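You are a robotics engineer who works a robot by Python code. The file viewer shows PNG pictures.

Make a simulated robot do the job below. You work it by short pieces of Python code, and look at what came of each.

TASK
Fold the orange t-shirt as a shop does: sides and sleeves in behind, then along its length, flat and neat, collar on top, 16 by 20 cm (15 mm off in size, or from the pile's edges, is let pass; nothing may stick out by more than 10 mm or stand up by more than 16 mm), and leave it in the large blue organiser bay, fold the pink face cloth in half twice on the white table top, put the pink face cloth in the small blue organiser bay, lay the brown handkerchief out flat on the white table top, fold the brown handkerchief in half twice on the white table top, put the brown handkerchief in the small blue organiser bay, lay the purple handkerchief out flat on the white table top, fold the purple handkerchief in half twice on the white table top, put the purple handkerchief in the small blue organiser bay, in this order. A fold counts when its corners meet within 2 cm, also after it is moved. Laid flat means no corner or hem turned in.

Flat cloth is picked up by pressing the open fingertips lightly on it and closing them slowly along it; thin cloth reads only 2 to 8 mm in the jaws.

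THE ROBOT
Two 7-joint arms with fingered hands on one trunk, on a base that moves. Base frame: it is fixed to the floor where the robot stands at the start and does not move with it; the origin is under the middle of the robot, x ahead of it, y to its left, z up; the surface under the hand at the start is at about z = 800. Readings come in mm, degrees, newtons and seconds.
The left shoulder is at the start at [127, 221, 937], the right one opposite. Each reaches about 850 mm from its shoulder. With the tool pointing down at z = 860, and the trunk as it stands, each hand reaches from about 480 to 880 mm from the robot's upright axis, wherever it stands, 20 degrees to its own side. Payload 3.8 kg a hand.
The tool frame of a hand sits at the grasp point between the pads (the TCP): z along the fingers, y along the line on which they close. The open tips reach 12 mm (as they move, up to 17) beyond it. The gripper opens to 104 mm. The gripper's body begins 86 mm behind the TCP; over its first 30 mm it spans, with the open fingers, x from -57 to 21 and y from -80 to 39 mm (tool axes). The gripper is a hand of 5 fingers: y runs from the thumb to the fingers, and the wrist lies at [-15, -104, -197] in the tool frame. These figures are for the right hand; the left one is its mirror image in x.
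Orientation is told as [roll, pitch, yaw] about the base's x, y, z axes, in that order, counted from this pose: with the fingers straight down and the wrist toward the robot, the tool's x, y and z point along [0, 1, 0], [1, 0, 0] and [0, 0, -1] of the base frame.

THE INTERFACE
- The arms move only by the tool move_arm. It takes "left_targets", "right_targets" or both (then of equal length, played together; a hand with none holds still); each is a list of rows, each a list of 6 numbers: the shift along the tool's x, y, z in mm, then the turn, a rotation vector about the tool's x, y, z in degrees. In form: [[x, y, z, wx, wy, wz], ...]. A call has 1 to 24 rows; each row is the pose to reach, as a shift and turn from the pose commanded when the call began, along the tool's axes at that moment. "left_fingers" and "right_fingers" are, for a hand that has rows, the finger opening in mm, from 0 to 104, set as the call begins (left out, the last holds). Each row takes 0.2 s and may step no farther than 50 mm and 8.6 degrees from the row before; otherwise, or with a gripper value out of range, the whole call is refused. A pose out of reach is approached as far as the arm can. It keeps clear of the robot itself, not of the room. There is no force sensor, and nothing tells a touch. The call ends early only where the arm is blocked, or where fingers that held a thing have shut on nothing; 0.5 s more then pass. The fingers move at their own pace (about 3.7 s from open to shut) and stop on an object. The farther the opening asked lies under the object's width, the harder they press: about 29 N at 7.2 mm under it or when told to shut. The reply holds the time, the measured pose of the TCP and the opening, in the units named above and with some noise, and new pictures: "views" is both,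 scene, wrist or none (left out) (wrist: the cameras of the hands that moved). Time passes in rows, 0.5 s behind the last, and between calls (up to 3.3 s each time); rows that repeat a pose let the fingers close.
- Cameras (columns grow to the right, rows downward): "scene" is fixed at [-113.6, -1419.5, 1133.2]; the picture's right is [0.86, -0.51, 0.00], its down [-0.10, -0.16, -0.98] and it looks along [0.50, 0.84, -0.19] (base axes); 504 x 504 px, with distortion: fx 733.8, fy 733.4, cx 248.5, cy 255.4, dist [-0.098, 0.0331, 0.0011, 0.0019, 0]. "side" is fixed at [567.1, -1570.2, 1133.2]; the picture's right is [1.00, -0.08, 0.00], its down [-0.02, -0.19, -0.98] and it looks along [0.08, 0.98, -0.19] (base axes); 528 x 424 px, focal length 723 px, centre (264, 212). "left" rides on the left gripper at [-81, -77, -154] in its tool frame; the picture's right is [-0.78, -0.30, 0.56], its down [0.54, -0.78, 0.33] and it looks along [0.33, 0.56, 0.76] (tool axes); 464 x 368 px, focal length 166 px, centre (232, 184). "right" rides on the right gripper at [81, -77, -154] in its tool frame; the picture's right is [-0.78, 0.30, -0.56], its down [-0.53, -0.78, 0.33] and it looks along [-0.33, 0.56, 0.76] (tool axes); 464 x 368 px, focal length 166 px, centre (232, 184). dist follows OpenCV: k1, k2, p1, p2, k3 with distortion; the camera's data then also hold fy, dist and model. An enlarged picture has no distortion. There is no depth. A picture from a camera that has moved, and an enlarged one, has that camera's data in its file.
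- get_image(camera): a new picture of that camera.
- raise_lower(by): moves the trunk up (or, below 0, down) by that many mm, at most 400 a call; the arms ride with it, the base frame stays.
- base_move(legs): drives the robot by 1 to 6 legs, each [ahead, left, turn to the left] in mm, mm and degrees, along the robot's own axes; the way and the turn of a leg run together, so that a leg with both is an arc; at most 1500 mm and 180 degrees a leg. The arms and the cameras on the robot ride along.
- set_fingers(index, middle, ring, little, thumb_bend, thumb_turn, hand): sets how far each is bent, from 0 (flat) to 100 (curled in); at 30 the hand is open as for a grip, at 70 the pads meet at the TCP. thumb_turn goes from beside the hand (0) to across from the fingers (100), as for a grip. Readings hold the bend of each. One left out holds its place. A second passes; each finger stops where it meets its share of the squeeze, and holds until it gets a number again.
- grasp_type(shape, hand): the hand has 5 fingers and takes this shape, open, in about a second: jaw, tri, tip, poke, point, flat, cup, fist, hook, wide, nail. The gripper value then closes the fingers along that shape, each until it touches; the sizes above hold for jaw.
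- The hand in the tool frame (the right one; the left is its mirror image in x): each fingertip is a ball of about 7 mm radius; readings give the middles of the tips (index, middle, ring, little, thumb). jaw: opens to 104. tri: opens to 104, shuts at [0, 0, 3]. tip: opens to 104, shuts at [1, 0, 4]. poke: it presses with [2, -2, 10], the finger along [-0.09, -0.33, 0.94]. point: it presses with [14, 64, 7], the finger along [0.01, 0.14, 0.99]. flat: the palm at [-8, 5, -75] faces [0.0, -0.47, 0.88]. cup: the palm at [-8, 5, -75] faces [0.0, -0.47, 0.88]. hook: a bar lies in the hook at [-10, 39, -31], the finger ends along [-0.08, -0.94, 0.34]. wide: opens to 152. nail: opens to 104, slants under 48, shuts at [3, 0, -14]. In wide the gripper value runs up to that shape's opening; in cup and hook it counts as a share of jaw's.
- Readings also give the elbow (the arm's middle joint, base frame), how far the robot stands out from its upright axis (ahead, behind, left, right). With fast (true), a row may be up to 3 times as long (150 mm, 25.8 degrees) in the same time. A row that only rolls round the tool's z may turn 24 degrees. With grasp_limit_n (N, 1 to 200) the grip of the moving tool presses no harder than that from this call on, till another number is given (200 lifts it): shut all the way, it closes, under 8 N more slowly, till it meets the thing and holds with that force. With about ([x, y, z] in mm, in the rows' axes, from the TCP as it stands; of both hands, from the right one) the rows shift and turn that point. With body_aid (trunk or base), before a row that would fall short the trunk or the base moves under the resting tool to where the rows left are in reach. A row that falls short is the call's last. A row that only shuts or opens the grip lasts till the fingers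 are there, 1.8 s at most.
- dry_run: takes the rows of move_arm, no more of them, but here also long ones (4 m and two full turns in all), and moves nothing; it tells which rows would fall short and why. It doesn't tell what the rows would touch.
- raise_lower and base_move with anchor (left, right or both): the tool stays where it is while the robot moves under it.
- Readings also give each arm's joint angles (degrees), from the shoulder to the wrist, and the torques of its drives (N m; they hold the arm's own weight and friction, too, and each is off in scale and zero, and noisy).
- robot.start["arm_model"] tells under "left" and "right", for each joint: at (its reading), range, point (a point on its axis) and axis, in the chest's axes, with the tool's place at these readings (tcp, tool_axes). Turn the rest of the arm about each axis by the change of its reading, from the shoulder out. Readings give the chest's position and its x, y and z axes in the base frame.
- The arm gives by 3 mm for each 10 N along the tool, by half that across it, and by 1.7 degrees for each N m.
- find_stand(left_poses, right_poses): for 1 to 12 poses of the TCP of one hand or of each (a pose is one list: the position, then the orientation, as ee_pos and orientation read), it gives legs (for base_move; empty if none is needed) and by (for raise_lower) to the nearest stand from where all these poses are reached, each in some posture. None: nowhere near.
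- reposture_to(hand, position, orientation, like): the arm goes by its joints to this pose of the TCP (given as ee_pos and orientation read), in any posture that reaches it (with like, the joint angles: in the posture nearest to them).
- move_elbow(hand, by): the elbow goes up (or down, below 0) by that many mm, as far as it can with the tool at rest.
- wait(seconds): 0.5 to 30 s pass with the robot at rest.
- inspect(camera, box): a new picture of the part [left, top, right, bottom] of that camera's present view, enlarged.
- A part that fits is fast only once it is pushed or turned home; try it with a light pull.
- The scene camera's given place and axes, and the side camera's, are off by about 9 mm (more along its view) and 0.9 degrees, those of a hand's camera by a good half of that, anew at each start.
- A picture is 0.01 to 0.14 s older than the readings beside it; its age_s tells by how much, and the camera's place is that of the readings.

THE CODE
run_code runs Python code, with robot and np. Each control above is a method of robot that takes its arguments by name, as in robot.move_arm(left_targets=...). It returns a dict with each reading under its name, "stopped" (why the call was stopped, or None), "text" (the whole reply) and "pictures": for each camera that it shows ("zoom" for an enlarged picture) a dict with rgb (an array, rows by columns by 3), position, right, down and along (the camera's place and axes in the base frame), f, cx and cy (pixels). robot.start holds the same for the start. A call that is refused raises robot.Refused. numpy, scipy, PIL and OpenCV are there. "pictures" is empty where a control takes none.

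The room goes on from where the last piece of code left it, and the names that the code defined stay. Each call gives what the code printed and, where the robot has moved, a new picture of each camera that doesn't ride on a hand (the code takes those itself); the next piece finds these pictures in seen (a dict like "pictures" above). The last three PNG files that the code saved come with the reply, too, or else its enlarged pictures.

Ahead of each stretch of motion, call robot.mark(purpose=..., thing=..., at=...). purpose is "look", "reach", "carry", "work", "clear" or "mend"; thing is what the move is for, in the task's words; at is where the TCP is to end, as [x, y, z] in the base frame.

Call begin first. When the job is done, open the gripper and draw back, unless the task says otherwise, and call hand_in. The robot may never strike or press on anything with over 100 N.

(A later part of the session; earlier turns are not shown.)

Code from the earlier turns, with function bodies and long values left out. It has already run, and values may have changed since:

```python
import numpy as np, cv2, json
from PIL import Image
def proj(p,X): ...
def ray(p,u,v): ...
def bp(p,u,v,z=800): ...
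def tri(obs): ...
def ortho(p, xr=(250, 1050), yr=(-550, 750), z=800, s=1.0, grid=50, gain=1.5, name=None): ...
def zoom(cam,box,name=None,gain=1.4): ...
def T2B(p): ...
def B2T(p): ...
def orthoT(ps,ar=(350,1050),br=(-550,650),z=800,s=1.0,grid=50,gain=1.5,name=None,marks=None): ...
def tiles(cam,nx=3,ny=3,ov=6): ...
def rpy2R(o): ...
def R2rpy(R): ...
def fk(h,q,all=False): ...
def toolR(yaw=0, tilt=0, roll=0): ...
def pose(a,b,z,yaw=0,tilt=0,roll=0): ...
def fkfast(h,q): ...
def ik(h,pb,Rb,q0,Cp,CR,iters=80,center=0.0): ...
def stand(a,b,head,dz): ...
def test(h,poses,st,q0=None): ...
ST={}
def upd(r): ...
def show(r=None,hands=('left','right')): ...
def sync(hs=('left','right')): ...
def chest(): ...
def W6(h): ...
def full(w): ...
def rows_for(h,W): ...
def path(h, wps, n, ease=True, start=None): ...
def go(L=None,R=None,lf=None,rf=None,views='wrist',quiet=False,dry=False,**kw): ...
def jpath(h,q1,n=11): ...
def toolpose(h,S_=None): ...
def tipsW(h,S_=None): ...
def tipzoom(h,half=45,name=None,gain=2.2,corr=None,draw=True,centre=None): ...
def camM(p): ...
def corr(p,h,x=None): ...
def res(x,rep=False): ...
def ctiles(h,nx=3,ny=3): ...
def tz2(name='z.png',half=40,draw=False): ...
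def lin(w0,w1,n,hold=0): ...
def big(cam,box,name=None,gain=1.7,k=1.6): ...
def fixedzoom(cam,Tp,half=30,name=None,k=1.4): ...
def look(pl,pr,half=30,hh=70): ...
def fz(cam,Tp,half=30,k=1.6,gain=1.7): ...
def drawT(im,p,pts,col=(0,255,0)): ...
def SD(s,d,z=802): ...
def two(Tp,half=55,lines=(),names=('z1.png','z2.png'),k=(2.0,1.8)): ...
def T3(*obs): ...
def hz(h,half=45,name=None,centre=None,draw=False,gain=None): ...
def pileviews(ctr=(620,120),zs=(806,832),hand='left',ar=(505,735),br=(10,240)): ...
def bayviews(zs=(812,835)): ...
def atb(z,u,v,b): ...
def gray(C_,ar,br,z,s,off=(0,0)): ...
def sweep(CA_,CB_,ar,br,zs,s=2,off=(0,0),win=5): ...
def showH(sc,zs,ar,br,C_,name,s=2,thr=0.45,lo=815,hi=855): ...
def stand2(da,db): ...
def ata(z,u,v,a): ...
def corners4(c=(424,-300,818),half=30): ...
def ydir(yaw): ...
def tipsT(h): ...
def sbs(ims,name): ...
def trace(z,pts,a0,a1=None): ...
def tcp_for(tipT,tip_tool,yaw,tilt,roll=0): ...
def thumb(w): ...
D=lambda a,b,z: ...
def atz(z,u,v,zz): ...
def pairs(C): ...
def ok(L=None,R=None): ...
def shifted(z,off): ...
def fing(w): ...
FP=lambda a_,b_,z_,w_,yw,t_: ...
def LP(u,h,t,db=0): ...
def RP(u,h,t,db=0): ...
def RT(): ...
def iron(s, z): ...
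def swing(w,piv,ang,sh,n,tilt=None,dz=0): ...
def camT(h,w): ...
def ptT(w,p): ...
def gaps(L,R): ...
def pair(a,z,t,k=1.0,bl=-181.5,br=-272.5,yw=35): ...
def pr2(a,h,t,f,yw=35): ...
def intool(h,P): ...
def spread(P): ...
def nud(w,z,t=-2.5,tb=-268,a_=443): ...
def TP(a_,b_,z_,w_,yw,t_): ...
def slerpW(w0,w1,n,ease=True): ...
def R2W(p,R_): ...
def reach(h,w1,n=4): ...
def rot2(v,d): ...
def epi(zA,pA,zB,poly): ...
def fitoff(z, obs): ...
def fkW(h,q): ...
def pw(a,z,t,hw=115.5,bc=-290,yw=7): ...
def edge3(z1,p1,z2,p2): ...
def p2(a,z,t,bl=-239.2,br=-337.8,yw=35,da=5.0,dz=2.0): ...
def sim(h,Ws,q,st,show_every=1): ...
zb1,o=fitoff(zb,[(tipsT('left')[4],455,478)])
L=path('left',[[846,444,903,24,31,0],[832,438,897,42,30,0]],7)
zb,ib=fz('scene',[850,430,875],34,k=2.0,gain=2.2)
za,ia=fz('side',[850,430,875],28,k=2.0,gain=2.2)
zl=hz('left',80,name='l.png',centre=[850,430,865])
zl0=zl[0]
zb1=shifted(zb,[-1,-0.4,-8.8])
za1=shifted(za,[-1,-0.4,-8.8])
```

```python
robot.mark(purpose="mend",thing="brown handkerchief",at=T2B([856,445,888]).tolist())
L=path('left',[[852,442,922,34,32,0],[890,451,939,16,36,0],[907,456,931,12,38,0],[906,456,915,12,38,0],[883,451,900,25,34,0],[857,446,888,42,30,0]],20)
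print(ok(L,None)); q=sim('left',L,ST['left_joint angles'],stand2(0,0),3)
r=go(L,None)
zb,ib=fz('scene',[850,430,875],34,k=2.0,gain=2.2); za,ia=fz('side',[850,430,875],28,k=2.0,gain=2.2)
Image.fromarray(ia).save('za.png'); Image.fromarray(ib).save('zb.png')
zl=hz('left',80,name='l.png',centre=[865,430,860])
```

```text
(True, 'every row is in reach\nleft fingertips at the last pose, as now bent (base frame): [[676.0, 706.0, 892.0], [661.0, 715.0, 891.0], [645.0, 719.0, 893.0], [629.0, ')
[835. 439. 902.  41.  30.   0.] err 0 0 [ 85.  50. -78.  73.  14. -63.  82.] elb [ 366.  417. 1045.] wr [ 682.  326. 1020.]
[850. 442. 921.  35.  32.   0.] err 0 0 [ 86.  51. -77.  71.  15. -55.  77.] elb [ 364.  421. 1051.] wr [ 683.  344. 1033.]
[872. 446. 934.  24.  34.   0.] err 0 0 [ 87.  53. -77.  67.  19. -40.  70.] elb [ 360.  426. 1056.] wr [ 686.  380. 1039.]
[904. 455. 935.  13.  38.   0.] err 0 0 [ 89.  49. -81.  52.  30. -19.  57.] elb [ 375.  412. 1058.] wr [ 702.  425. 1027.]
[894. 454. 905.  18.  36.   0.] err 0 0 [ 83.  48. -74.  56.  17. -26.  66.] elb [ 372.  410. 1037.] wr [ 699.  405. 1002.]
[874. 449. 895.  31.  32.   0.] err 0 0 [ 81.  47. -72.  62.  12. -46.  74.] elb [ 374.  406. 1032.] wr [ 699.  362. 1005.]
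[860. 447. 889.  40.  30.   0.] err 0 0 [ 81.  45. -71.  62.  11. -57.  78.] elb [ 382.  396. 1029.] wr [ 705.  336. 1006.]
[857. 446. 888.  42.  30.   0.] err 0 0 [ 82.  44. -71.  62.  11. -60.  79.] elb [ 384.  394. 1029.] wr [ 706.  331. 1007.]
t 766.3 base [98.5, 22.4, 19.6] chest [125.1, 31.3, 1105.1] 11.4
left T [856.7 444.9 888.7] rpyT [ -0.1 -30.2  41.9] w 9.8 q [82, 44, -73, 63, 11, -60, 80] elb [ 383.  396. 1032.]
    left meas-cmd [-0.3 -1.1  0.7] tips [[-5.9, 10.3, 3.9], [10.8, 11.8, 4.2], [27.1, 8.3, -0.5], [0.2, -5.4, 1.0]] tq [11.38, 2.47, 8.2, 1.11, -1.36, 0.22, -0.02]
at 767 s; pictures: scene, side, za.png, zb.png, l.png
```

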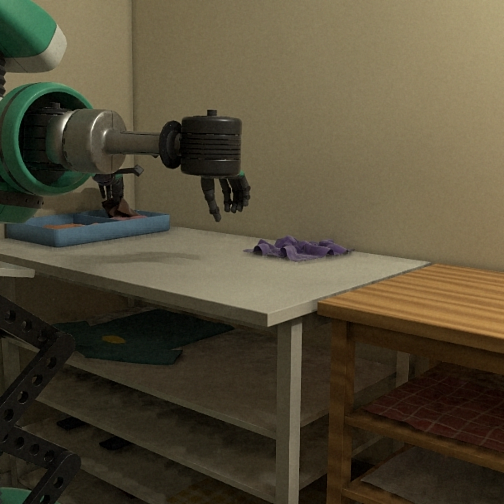

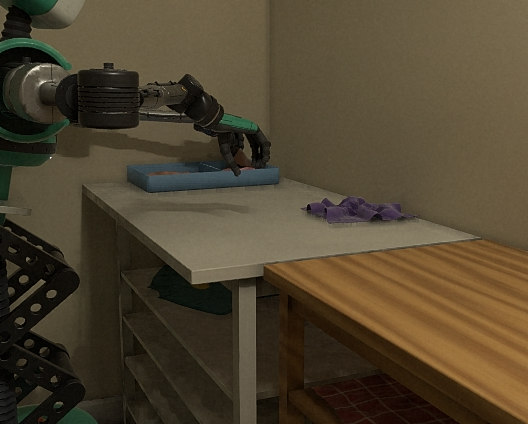

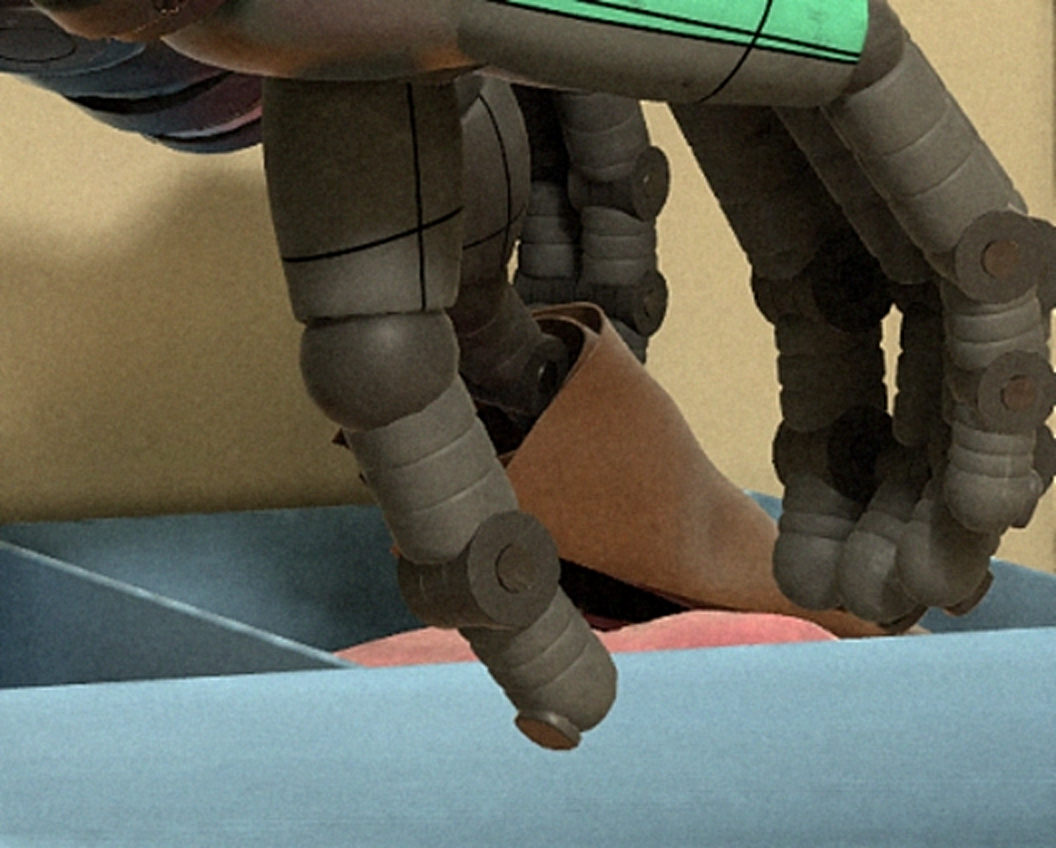

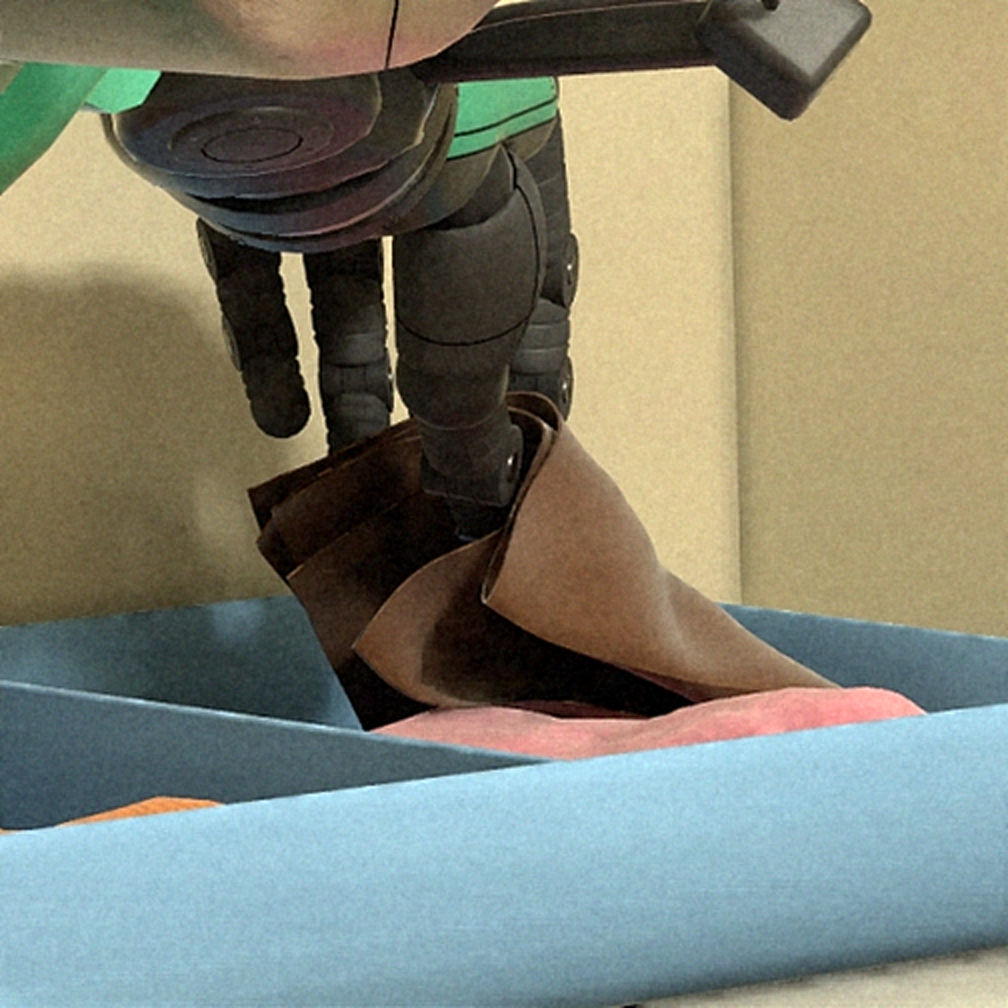

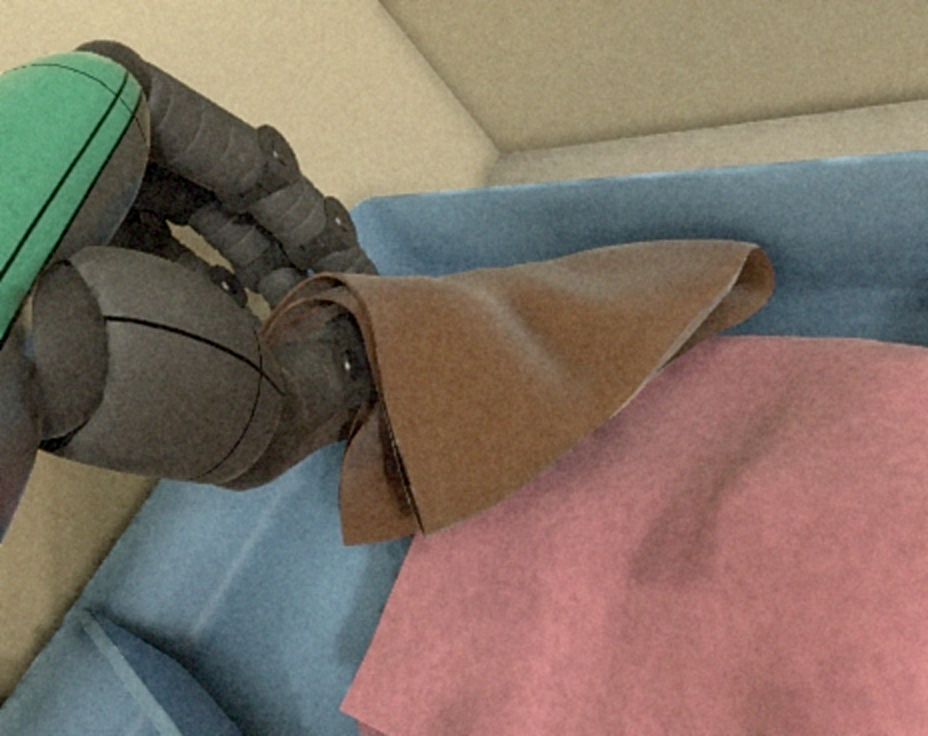

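```python
zl0=zl[0]
zb1=shifted(zb,[-1,-0.4,-8.8]); za1=shifted(za,[-1,-0.4,-8.8])
print('F');F=T3((zb1,353,647),(zl0,344/2,545/2)); T3((zb1,353,647),(za1,391,550))
print('E');E=T3((zb1,484,601),(zl0,425/2,534/2))
print('BR',atz(zl0,762/2,252/2,835),atz(zl0,762/2,252/2,825)); 
print('D',T3((zb1,247,490),(za1,333,440)),'A',T3((zb1,257,542),(za1,361,477)))
for u,v in [(287,580),(320,650),(360,728)]: print(atb(zb1,u,v,487).round(),atb(zb1,u,v,470).round())
```

```text
F
[817.5 439.4 859.2] [array([3.1, 1.6]), array([-1.2,  0.1])]
[827.6 452.8 857.4] [array([0.8, 0.1]), array([-0.5, -0.4])]
E
[825.4 406.4 870.9] [array([3.5, 1.4]), array([-1.6,  0.2])]
BR [925.5 385.4 835. ] [933.6 391.8 825. ]
[827.3 485.5 882.3] [array([ 2.2, 25.1]), array([ -0.5, -25.1])]
[837.3 495.6 871.3] [array([ 1.7, 17.4]), array([ -0.4, -17.5])]
D [827.28985401 485.4952192  882.3020494 ] A [837.27030209 495.61335233 871.28542451]
[838. 487. 868.] [825. 470. 870.]
[846. 487. 852.] [833. 470. 855.]
[856. 487. 834.] [842. 470. 837.]
at 767 s; pictures: none, as the robot has not moved
```

```python
print(ptT([0,0,0,0,30,15],[50,0,0]),ptT([0,0,0,0,30,0],[50,0,0]),ptT([0,0,0,0,30,15],[0,0,50]),ptT([0,0,0,0,30,15],[15,-104,-197]))
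for rl in (15,-15):
    L=path('left',[[852,440,899,49,30,rl/2],[842,434,898,58,30,rl]],6); print(ok(L,None))
```

```text
[-6.47047613 48.29629131 11.2071934 ] [ 0. 50.  0.] [ 24.14814566  12.94095226 -41.82581519] [-187.15147872  -36.49846449  116.15586986]
(True, 'every row is in reach\nleft fingertips at the last pose, as now bent (base frame): [[662.0, 694.0, 900.0], [646.0, 696.0, 903.0], [630.0, 693.0, 909.0], [617.0, ')
(True, 'every row is in reach\nleft fingertips at the last pose, as now bent (base frame): [[664.0, 692.0, 903.0], [649.0, 698.0, 898.0], [632.0, 700.0, 897.0], [613.0, ')
at 767 s; pictures: scene, side
```

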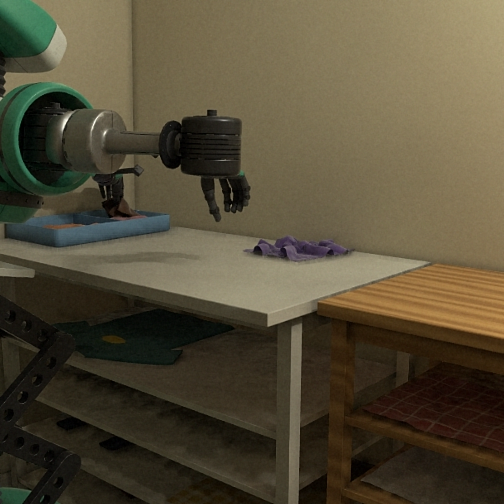

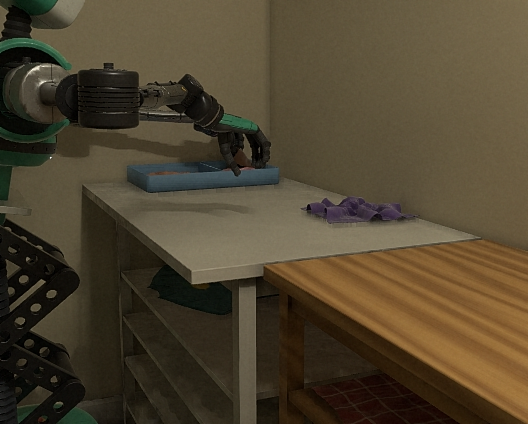

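```python
L=path('left',[[853,440,899,49,30,-6],[843,434,898,58,30,-12]],6); print(ok(L,None))
r=go(L,None)
def bay(half=80,c=[855,430,860]):
    global zb,za,zl0,zb1,za1
    zb,ib=fz('scene',[850,430,875],34,k=2.0,gain=2.2); za,ia=fz('side',[850,430,875],28,k=2.0,gain=2.2)
    Image.fromarray(ib).save('zb.png')
    zl0=hz('left',half,name='l.png',centre=c)[0]
    zb1=shifted(zb,[-1,-0.4,-8.8]); za1=shifted(za,[-1,-0.4,-8.8])
bay()
```

```text
(True, 'every row is in reach\nleft fingertips at the last pose, as now bent (base frame): [[664.0, 692.0, 903.0], [649.0, 698.0, 899.0], [632.0, 699.0, 898.0], [614.0, ')
t 768.3 base [98.5, 22.4, 19.6] chest [124.9, 31.4, 1105.1] 11.4
left T [842.6 433.7 899. ] rpyT [-11.8 -30.1  57.9] w 9.8 q [80, 44, -70, 68, 7, -70, 94] elb [ 381.  397. 1025.]
    left meas-cmd [-0.4 -0.3  1. ] tips [[-5.9, 10.3, 3.9], [10.8, 11.8, 4.2], [27.1, 8.3, -0.5], [0.2, -5.4, 1.0]] tq [11.23, 1.85, 8.25, 1.14, -1.66, 0.03, 0.04]
at 768 s; pictures: scene, side, zb.png, l.png
```

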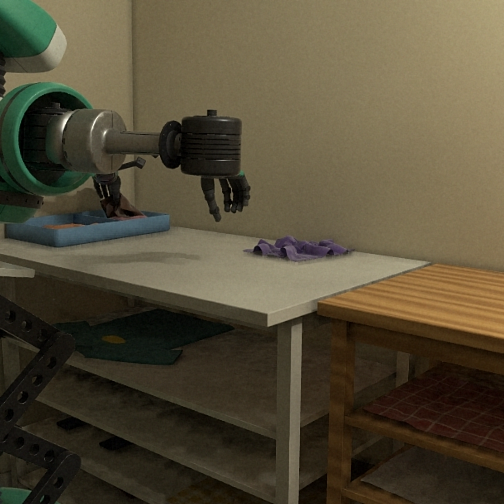

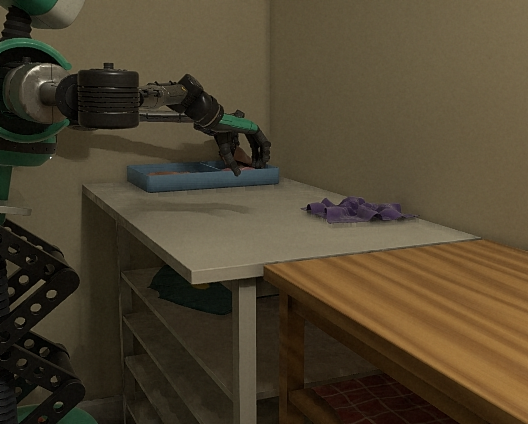

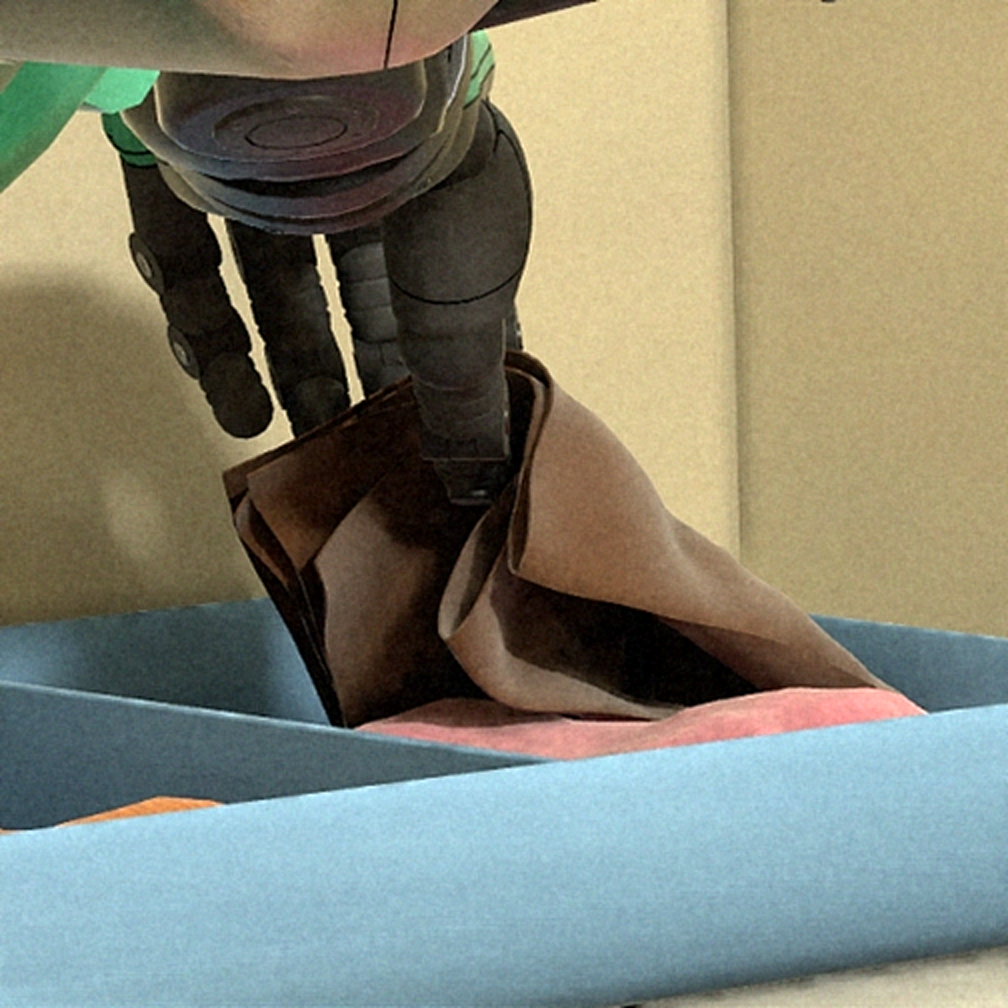

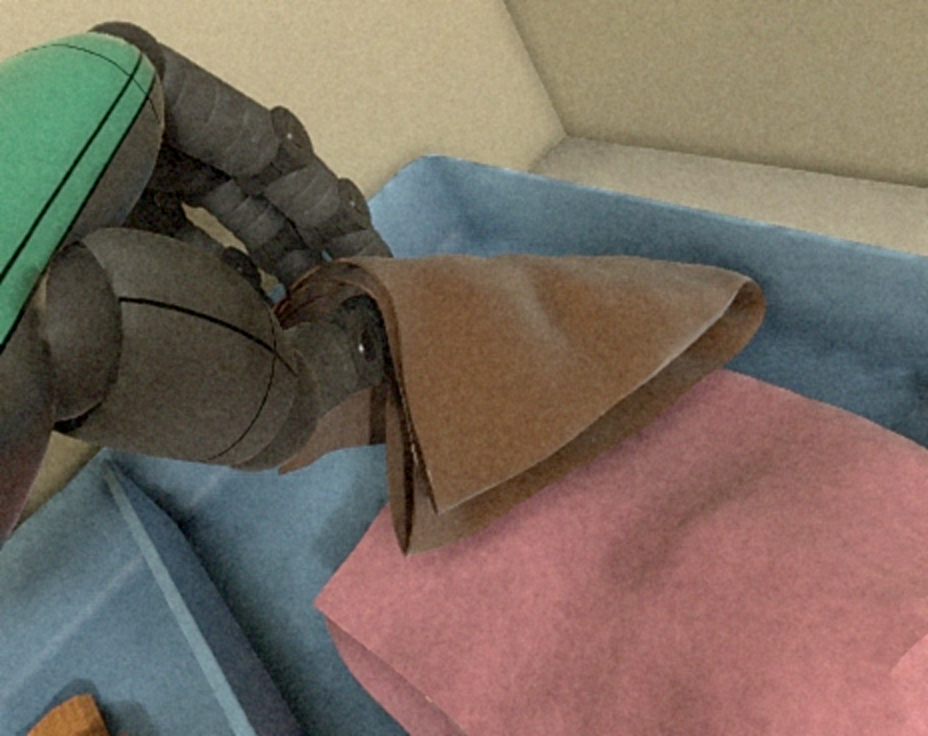

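```python
F=T3((zb1,447,638),(zl0,406/2,556/2)); E=T3((zb1,513,572),(zl0,439/2,513/2)); print(atz(zl0,752/2,285/2,838))
L=path('left',[[838,438,882,55,30,-8],[830,455,874,40,27,-3],[821,472,866,24,23,0]],10); print(ok(L,None))
r=go(L,None)
bay(80,[845,445,850])
```

```text
[812.4 402.7 864.9] [array([3.1, 1.1]), array([-1.3, -0.1])]
[821.7 392.2 878.3] [array([4.6, 1.7]), array([-2.1, -0.1])]
[927.6 395.  838. ]
(True, 'every row is in reach\nleft fingertips at the last pose, as now bent (base frame): [[635.0, 716.0, 868.0], [624.0, 729.0, 867.0], [610.0, 737.0, 870.0], [597.0, ')
t 770.9 base [98.5, 22.4, 19.6] chest [125.2, 31.6, 1104.3] 11.5
left T [820.5 471.6 866.8] rpyT [ -0.  -23.3  24.1] w 9.8 q [80, 59, -73, 72, 31, -41, 60] elb [ 330.  448. 1041.]
    left meas-cmd [-0.5 -0.4  0.8] tips [[-5.9, 10.3, 3.9], [10.8, 11.8, 4.2], [27.1, 8.3, -0.5], [0.2, -5.4, 1.0]] tq [9.93, 3.12, 9.58, 0.89, -0.76, 0.47, 0.02]
at 771 s; pictures: scene, side, zb.png, l.png
```

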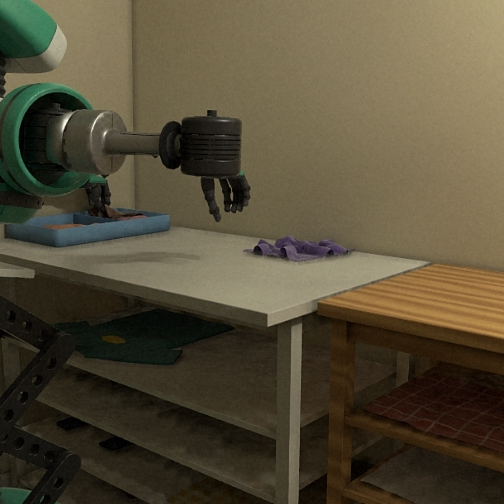

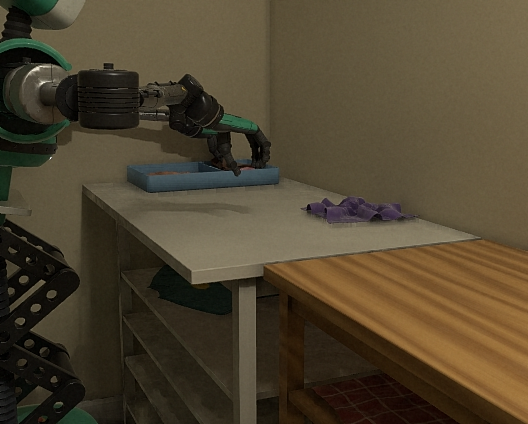

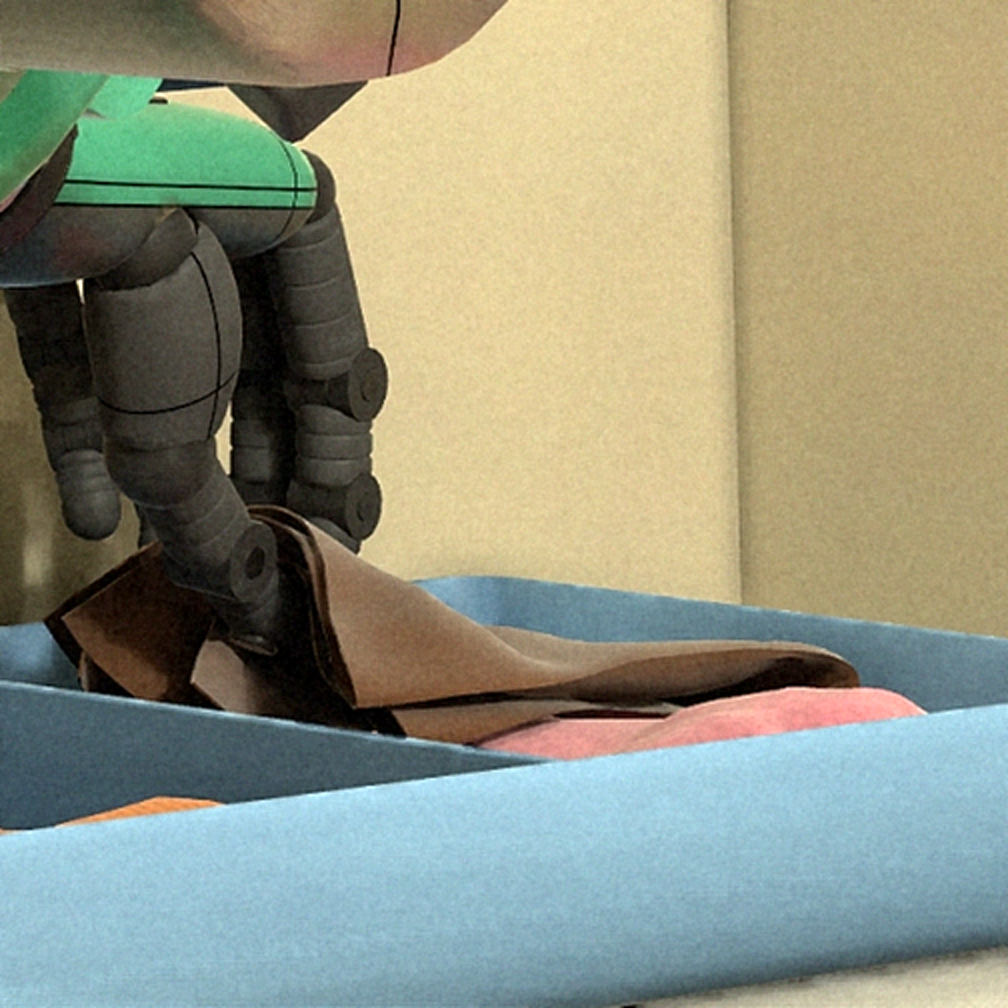

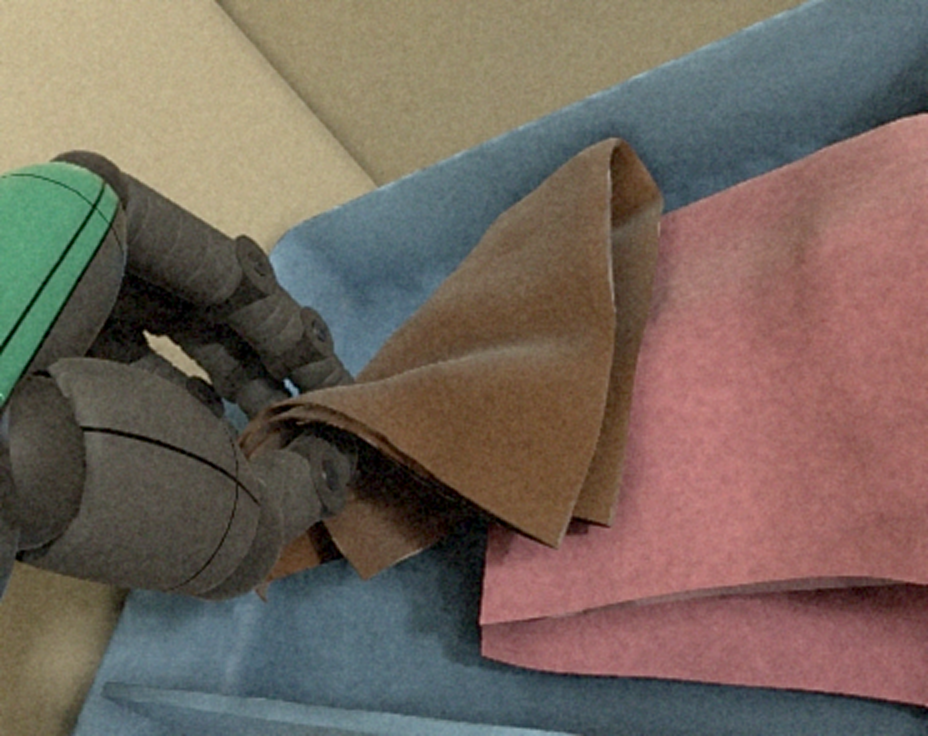

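```python
print('C');T3((zb1,190,682),(zl0,366/2,580/2))
print('D',[atb(zb1,43,620,b_).round() for b_ in (505,515)],'A',[atb(zb1,78,668,b_).round() for b_ in (505,515)])
print('A?'); T3((zb1,78,668),(zl0,266/2,602/2))
print('E');T3((zb1,357,708),(zl0,557/2,547/2)); print('F',atz(zl0,611/2,526/2,842))
for zz in (840,825,812): print('Cedge',atz(zl0,445/2,538/2,zz))
tl=ctiles('left')
i1=orthoT(tl,(740,960),(330,570),z=813,s=4,grid=20,gain=2.4,name='o.png')
Image.fromarray(np.clip(za['rgb']*2.2,0,255).astype(np.uint8)).save('za.png')
```

```text
C
[790.8 458.6 853.1] [array([3.9, 0.6]), array([-1.1,  0.9])]
D [array([789., 505., 862.]), array([796., 515., 861.])] A [array([797., 505., 851.]), array([805., 515., 850.])]
A?
[785.5 488.  853.6] [array([5.8, 1.9]), array([-2. ,  1.2])]
E
[798.  414.9 851.1] [array([ 0.6, -0. ]), array([ 0.1, -0.1])]
F [806.2 408.8 842. ]
Cedge [806.6 449.1 840. ]
Cedge [814.2 460.3 825. ]
Cedge [820.8 470.1 812. ]
at 771 s; pictures: o.png, za.png
```

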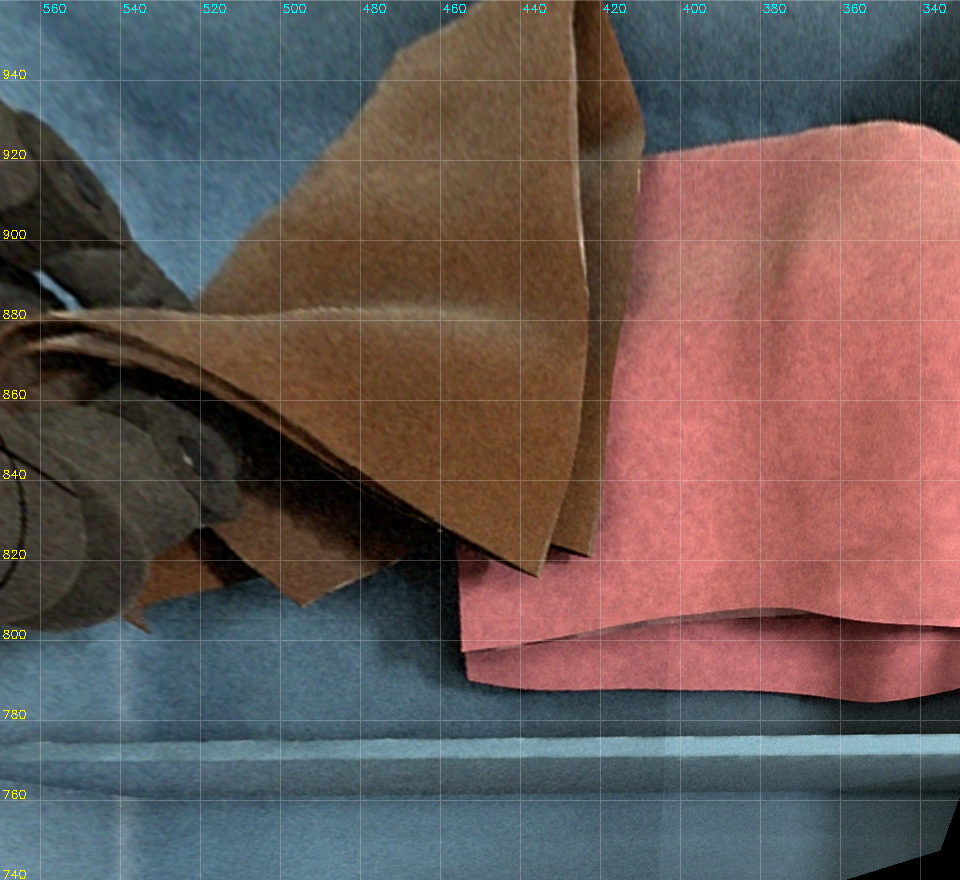

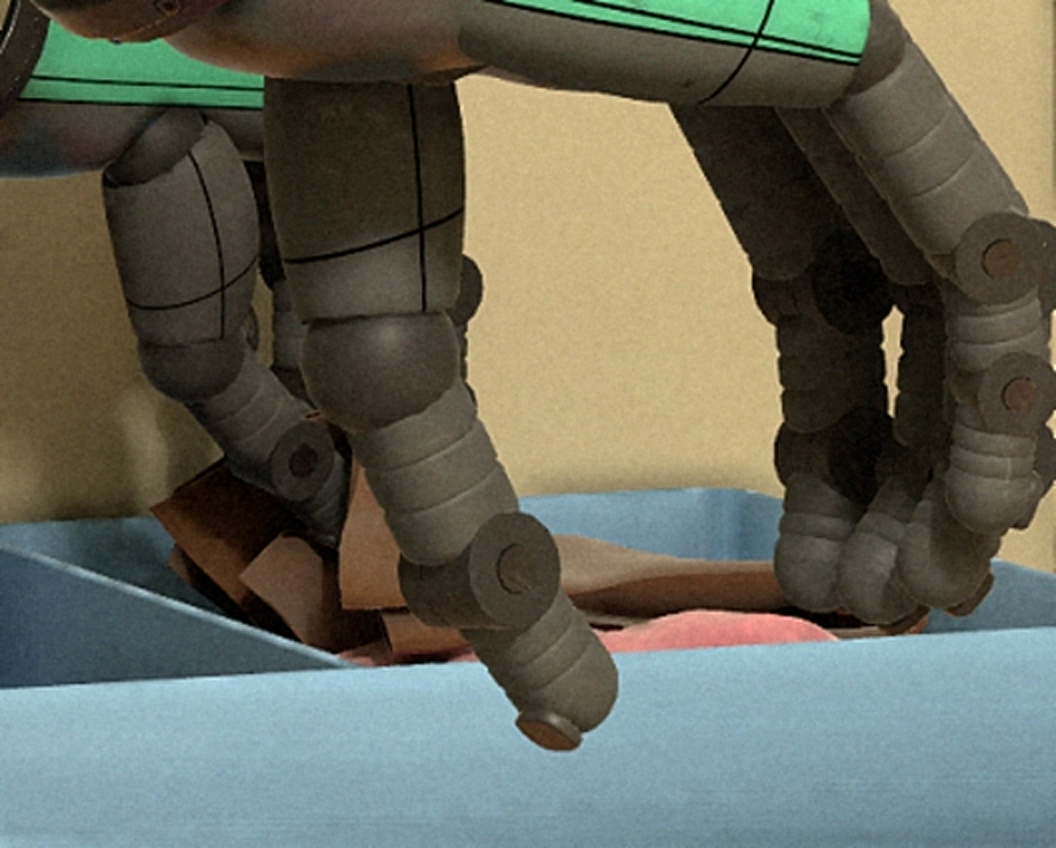

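```python
robot.mark(purpose="mend",thing="brown handkerchief",at=T2B([828,482,886]).tolist())
L=path('left',[[825,474,878,18,24,9],[828,482,886,10,25,20]],6); print(ok(L,None)); q=sim('left',L,ST['left_joint angles'],stand2(0,0),3)
print([ptT(L[-1],p).round() for p in ([50,10,-12],[58,20,-60],[58,-40,-120],[15,-104,-197])])
```

```text
(True, 'every row is in reach\nleft fingertips at the last pose, as now bent (base frame): [[639.0, 726.0, 887.0], [629.0, 739.0, 891.0], [617.0, 748.0, 898.0], [607.0, ')
[822. 472. 870.  23.  23.   2.] err 0 0 [ 81.  59. -74.  71.  31. -42.  58.] elb [ 333.  446. 1042.] wr [ 659.  412. 1010.]
[827. 477. 882.  14.  24.  14.] err 0 0 [ 83.  57. -76.  71.  27. -44.  52.] elb [ 339.  442. 1047.] wr [ 665.  401. 1017.]
[828. 482. 886.  10.  25.  20.] err 0 0 [ 84.  57. -77.  71.  24. -43.  49.] elb [ 340.  442. 1048.] wr [ 665.  399. 1015.]
[array([818., 524., 916.]), array([808., 513., 964.]), array([735., 479., 989.]), array([ 665.,  399., 1014.])]
at 771 s; pictures: scene, side
```

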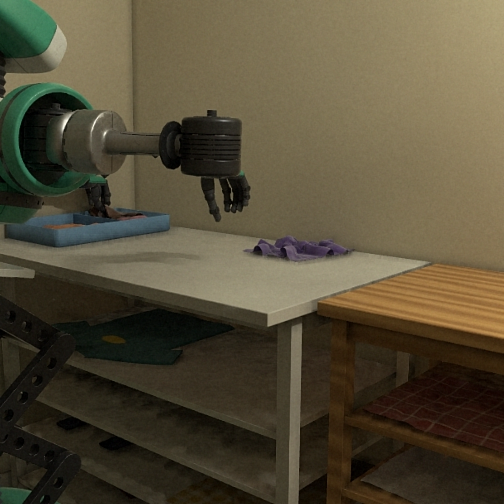

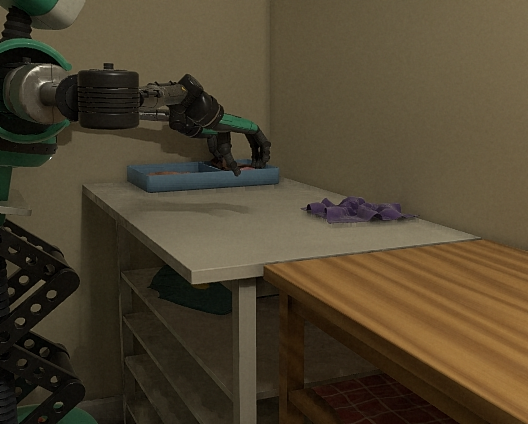

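```python
L=path('left',[[825,474,878,14,24,9],[828,480,886,3,25,20]],6); print(ok(L,None))
r=go(L,None)
bay(80,[845,465,850])
Image.fromarray(np.clip(za['rgb']*2.2,0,255).astype(np.uint8)).save('za.png')
```

```text
(True, 'every row is in reach\nleft fingertips at the last pose, as now bent (base frame): [[640.0, 723.0, 887.0], [632.0, 737.0, 891.0], [620.0, 747.0, 898.0], [611.0, ')
t 772.5 base [98.5, 22.4, 19.6] chest [125.1, 31.7, 1104.3] 11.5
left T [827.8 479.3 886.7] rpyT [ 20.1 -25.2   2.8] w 9.8 q [83, 60, -76, 72, 29, -36, 42] elb [ 329.  449. 1049.]
    left meas-cmd [-0.2 -0.7  0.7] tips [[-5.9, 10.3, 3.9], [10.8, 11.8, 4.2], [27.1, 8.3, -0.5], [0.2, -5.4, 1.0]] tq [9.88, 3.04, 9.7, 0.48, -0.93, 0.45, 0.05]
at 773 s; pictures: scene, side, zb.png, l.png, za.png
```

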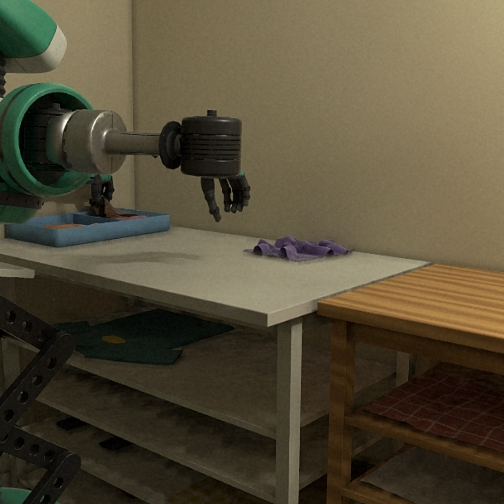

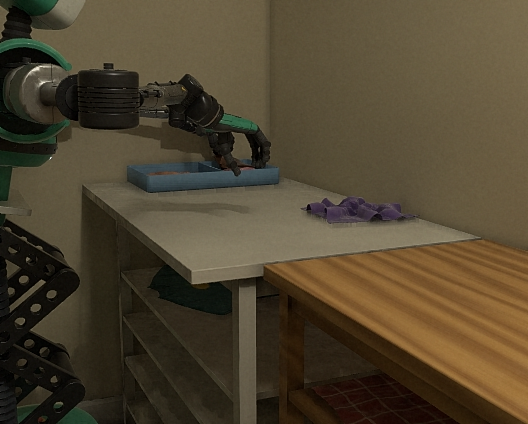

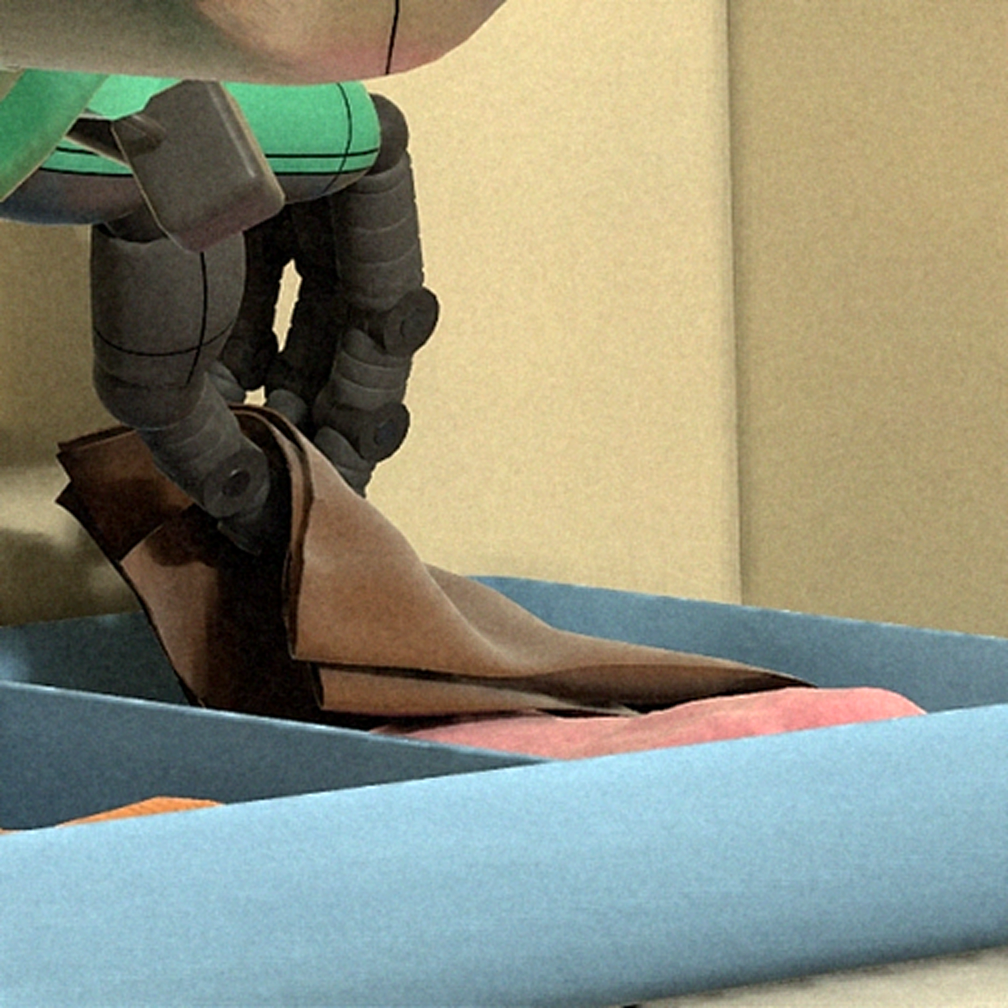

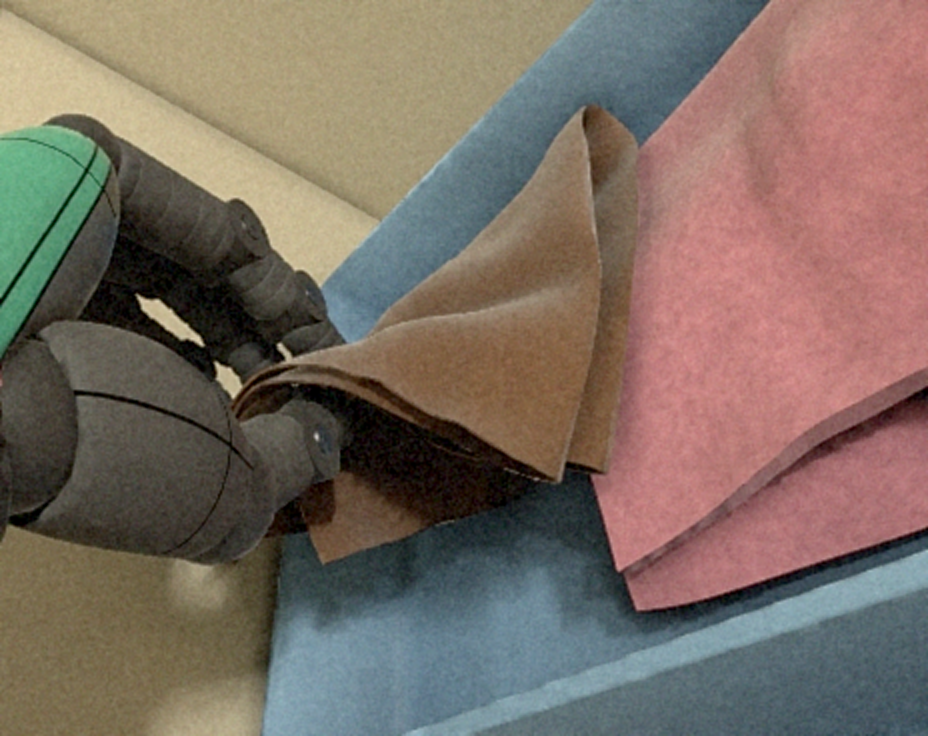

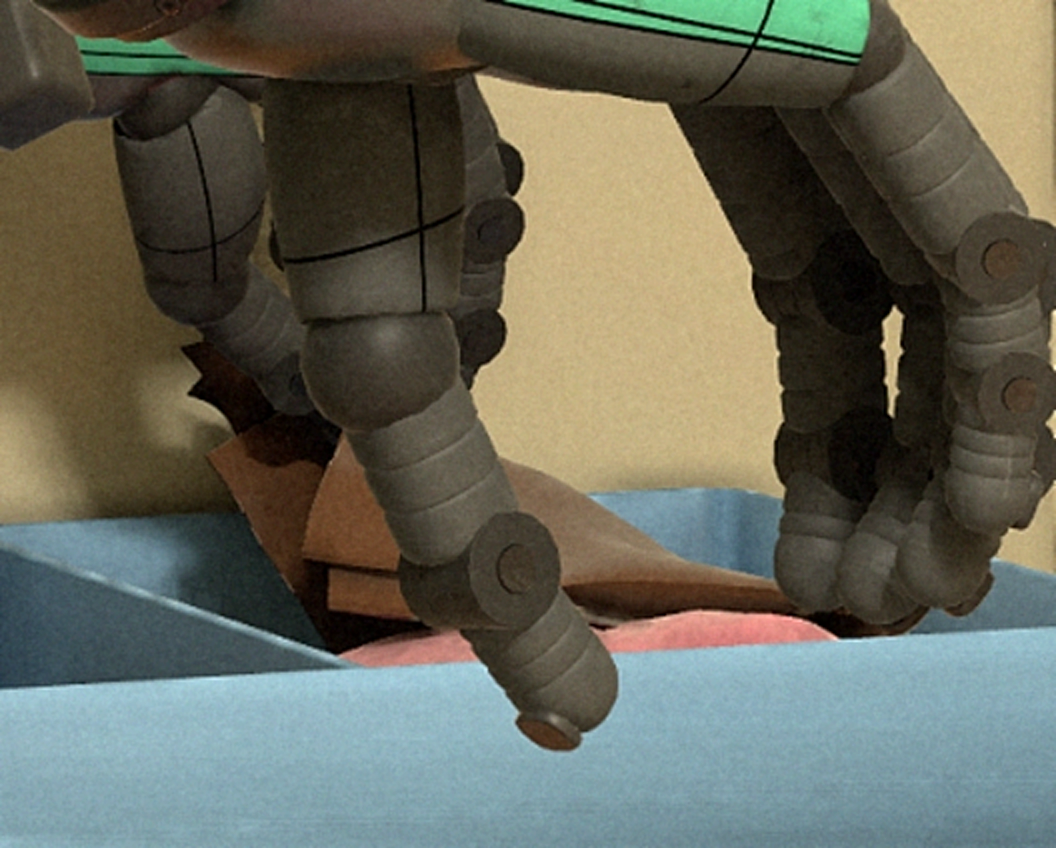

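```python
print('C');C_=T3((zb1,118,562),(zl0,325/2,564/2)); T3((zb1,118,562),(za1,206,457))
print('B');T3((zb1,56,455),(za1,181,348)); print('A');T3((zb1,54,501),(za1,187,392))
print('E');T3((zb1,295,659),(zl0,559/2,483/2)); T3((zb1,295,659),(za1,303,557)); print('F');T3((zb1,324,709),(zl0,607/2,473/2))
print('BR',atz(zl0,592/2,107/2,840))
print(edge3(zl0,np.array([(360,552),(400,538),(450,520),(520,495)])/2,za1,[(206,457),(240,510),(290,585),(325,645),(380,740)]))
print(edge3(zl0,np.array([(360,552),(400,538),(450,520),(520,495)])/2,zb1,[(118,562),(150,620),(180,680),(200,706),(260,800)]))
```

```text
C
[793.  484.9 875.6] [array([0.9, 0. ]), array([-0. ,  0.1])]
[803.5 498.7 873.4] [array([0.8, 0.7]), array([-0.5, -1. ])]
B
[806.9 522.9 893.8] [array([ 0.8, -0.2]), array([-0.5, -0. ])]
A
[810.  528.3 883.5] [array([ 0.7, -0.9]), array([-0.5,  0.6])]
E
[794.6 430.1 860.1] [array([ 0.3, -0. ]), array([ 0.1, -0.3])]
[804.1 442.1 858.2] [array([ 0.8, -0.6]), array([-0.5,  0.3])]
F
[799.4 427.3 849.6] [array([ 0.6, -0. ]), array([ 0.1, -0.1])]
BR [916.7 412.2 840. ]
[[792.1 470.8 876.2]
 [787.  453.9 878.6]
 [788.8 445.7 873.1]
 [799.3 443.8 856.2]]
[[799.5 486.  865.6]
 [807.8 487.7 852.9]
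 [817.  486.  838.2]
 [822.8 475.7 823.9]]
at 773 s; pictures: none, as the robot has not moved
```

```python
robot.mark(purpose="carry",thing="brown handkerchief",at=T2B([812,445,858]).tolist())
L=path('left',[[824,464,880,6,23,9],[818,446,871,8,20,-4]],7); print(ok(L,None))
r=go(L,None)
bay(80,[835,450,850])
Image.fromarray(np.clip(za['rgb']*2.2,0,255).astype(np.uint8)).save('za.png')
```

```text
(True, 'every row is in reach\nleft fingertips at the last pose, as now bent (base frame): [[641.0, 687.0, 873.0], [634.0, 702.0, 871.0], [623.0, 715.0, 873.0], [614.0, ')
t 774.8 base [98.5, 22.4, 19.6] chest [125.0, 31.6, 1104.7] 11.5
left T [817.8 445.3 871.8] rpyT [ -4.1 -20.    8.1] w 9.8 q [84, 62, -77, 69, 66, -29, 26] elb [ 323.  455. 1055.]
    left meas-cmd [-0.2 -0.7  0.8] tips [[-5.9, 10.3, 3.9], [10.8, 11.8, 4.2], [27.1, 8.3, -0.5], [0.2, -5.4, 1.0]] tq [9.5, 2.9, 10.0, 0.34, -0.32, 0.65, 0.03]
at 775 s; pictures: scene, side, zb.png, l.png, za.png
```

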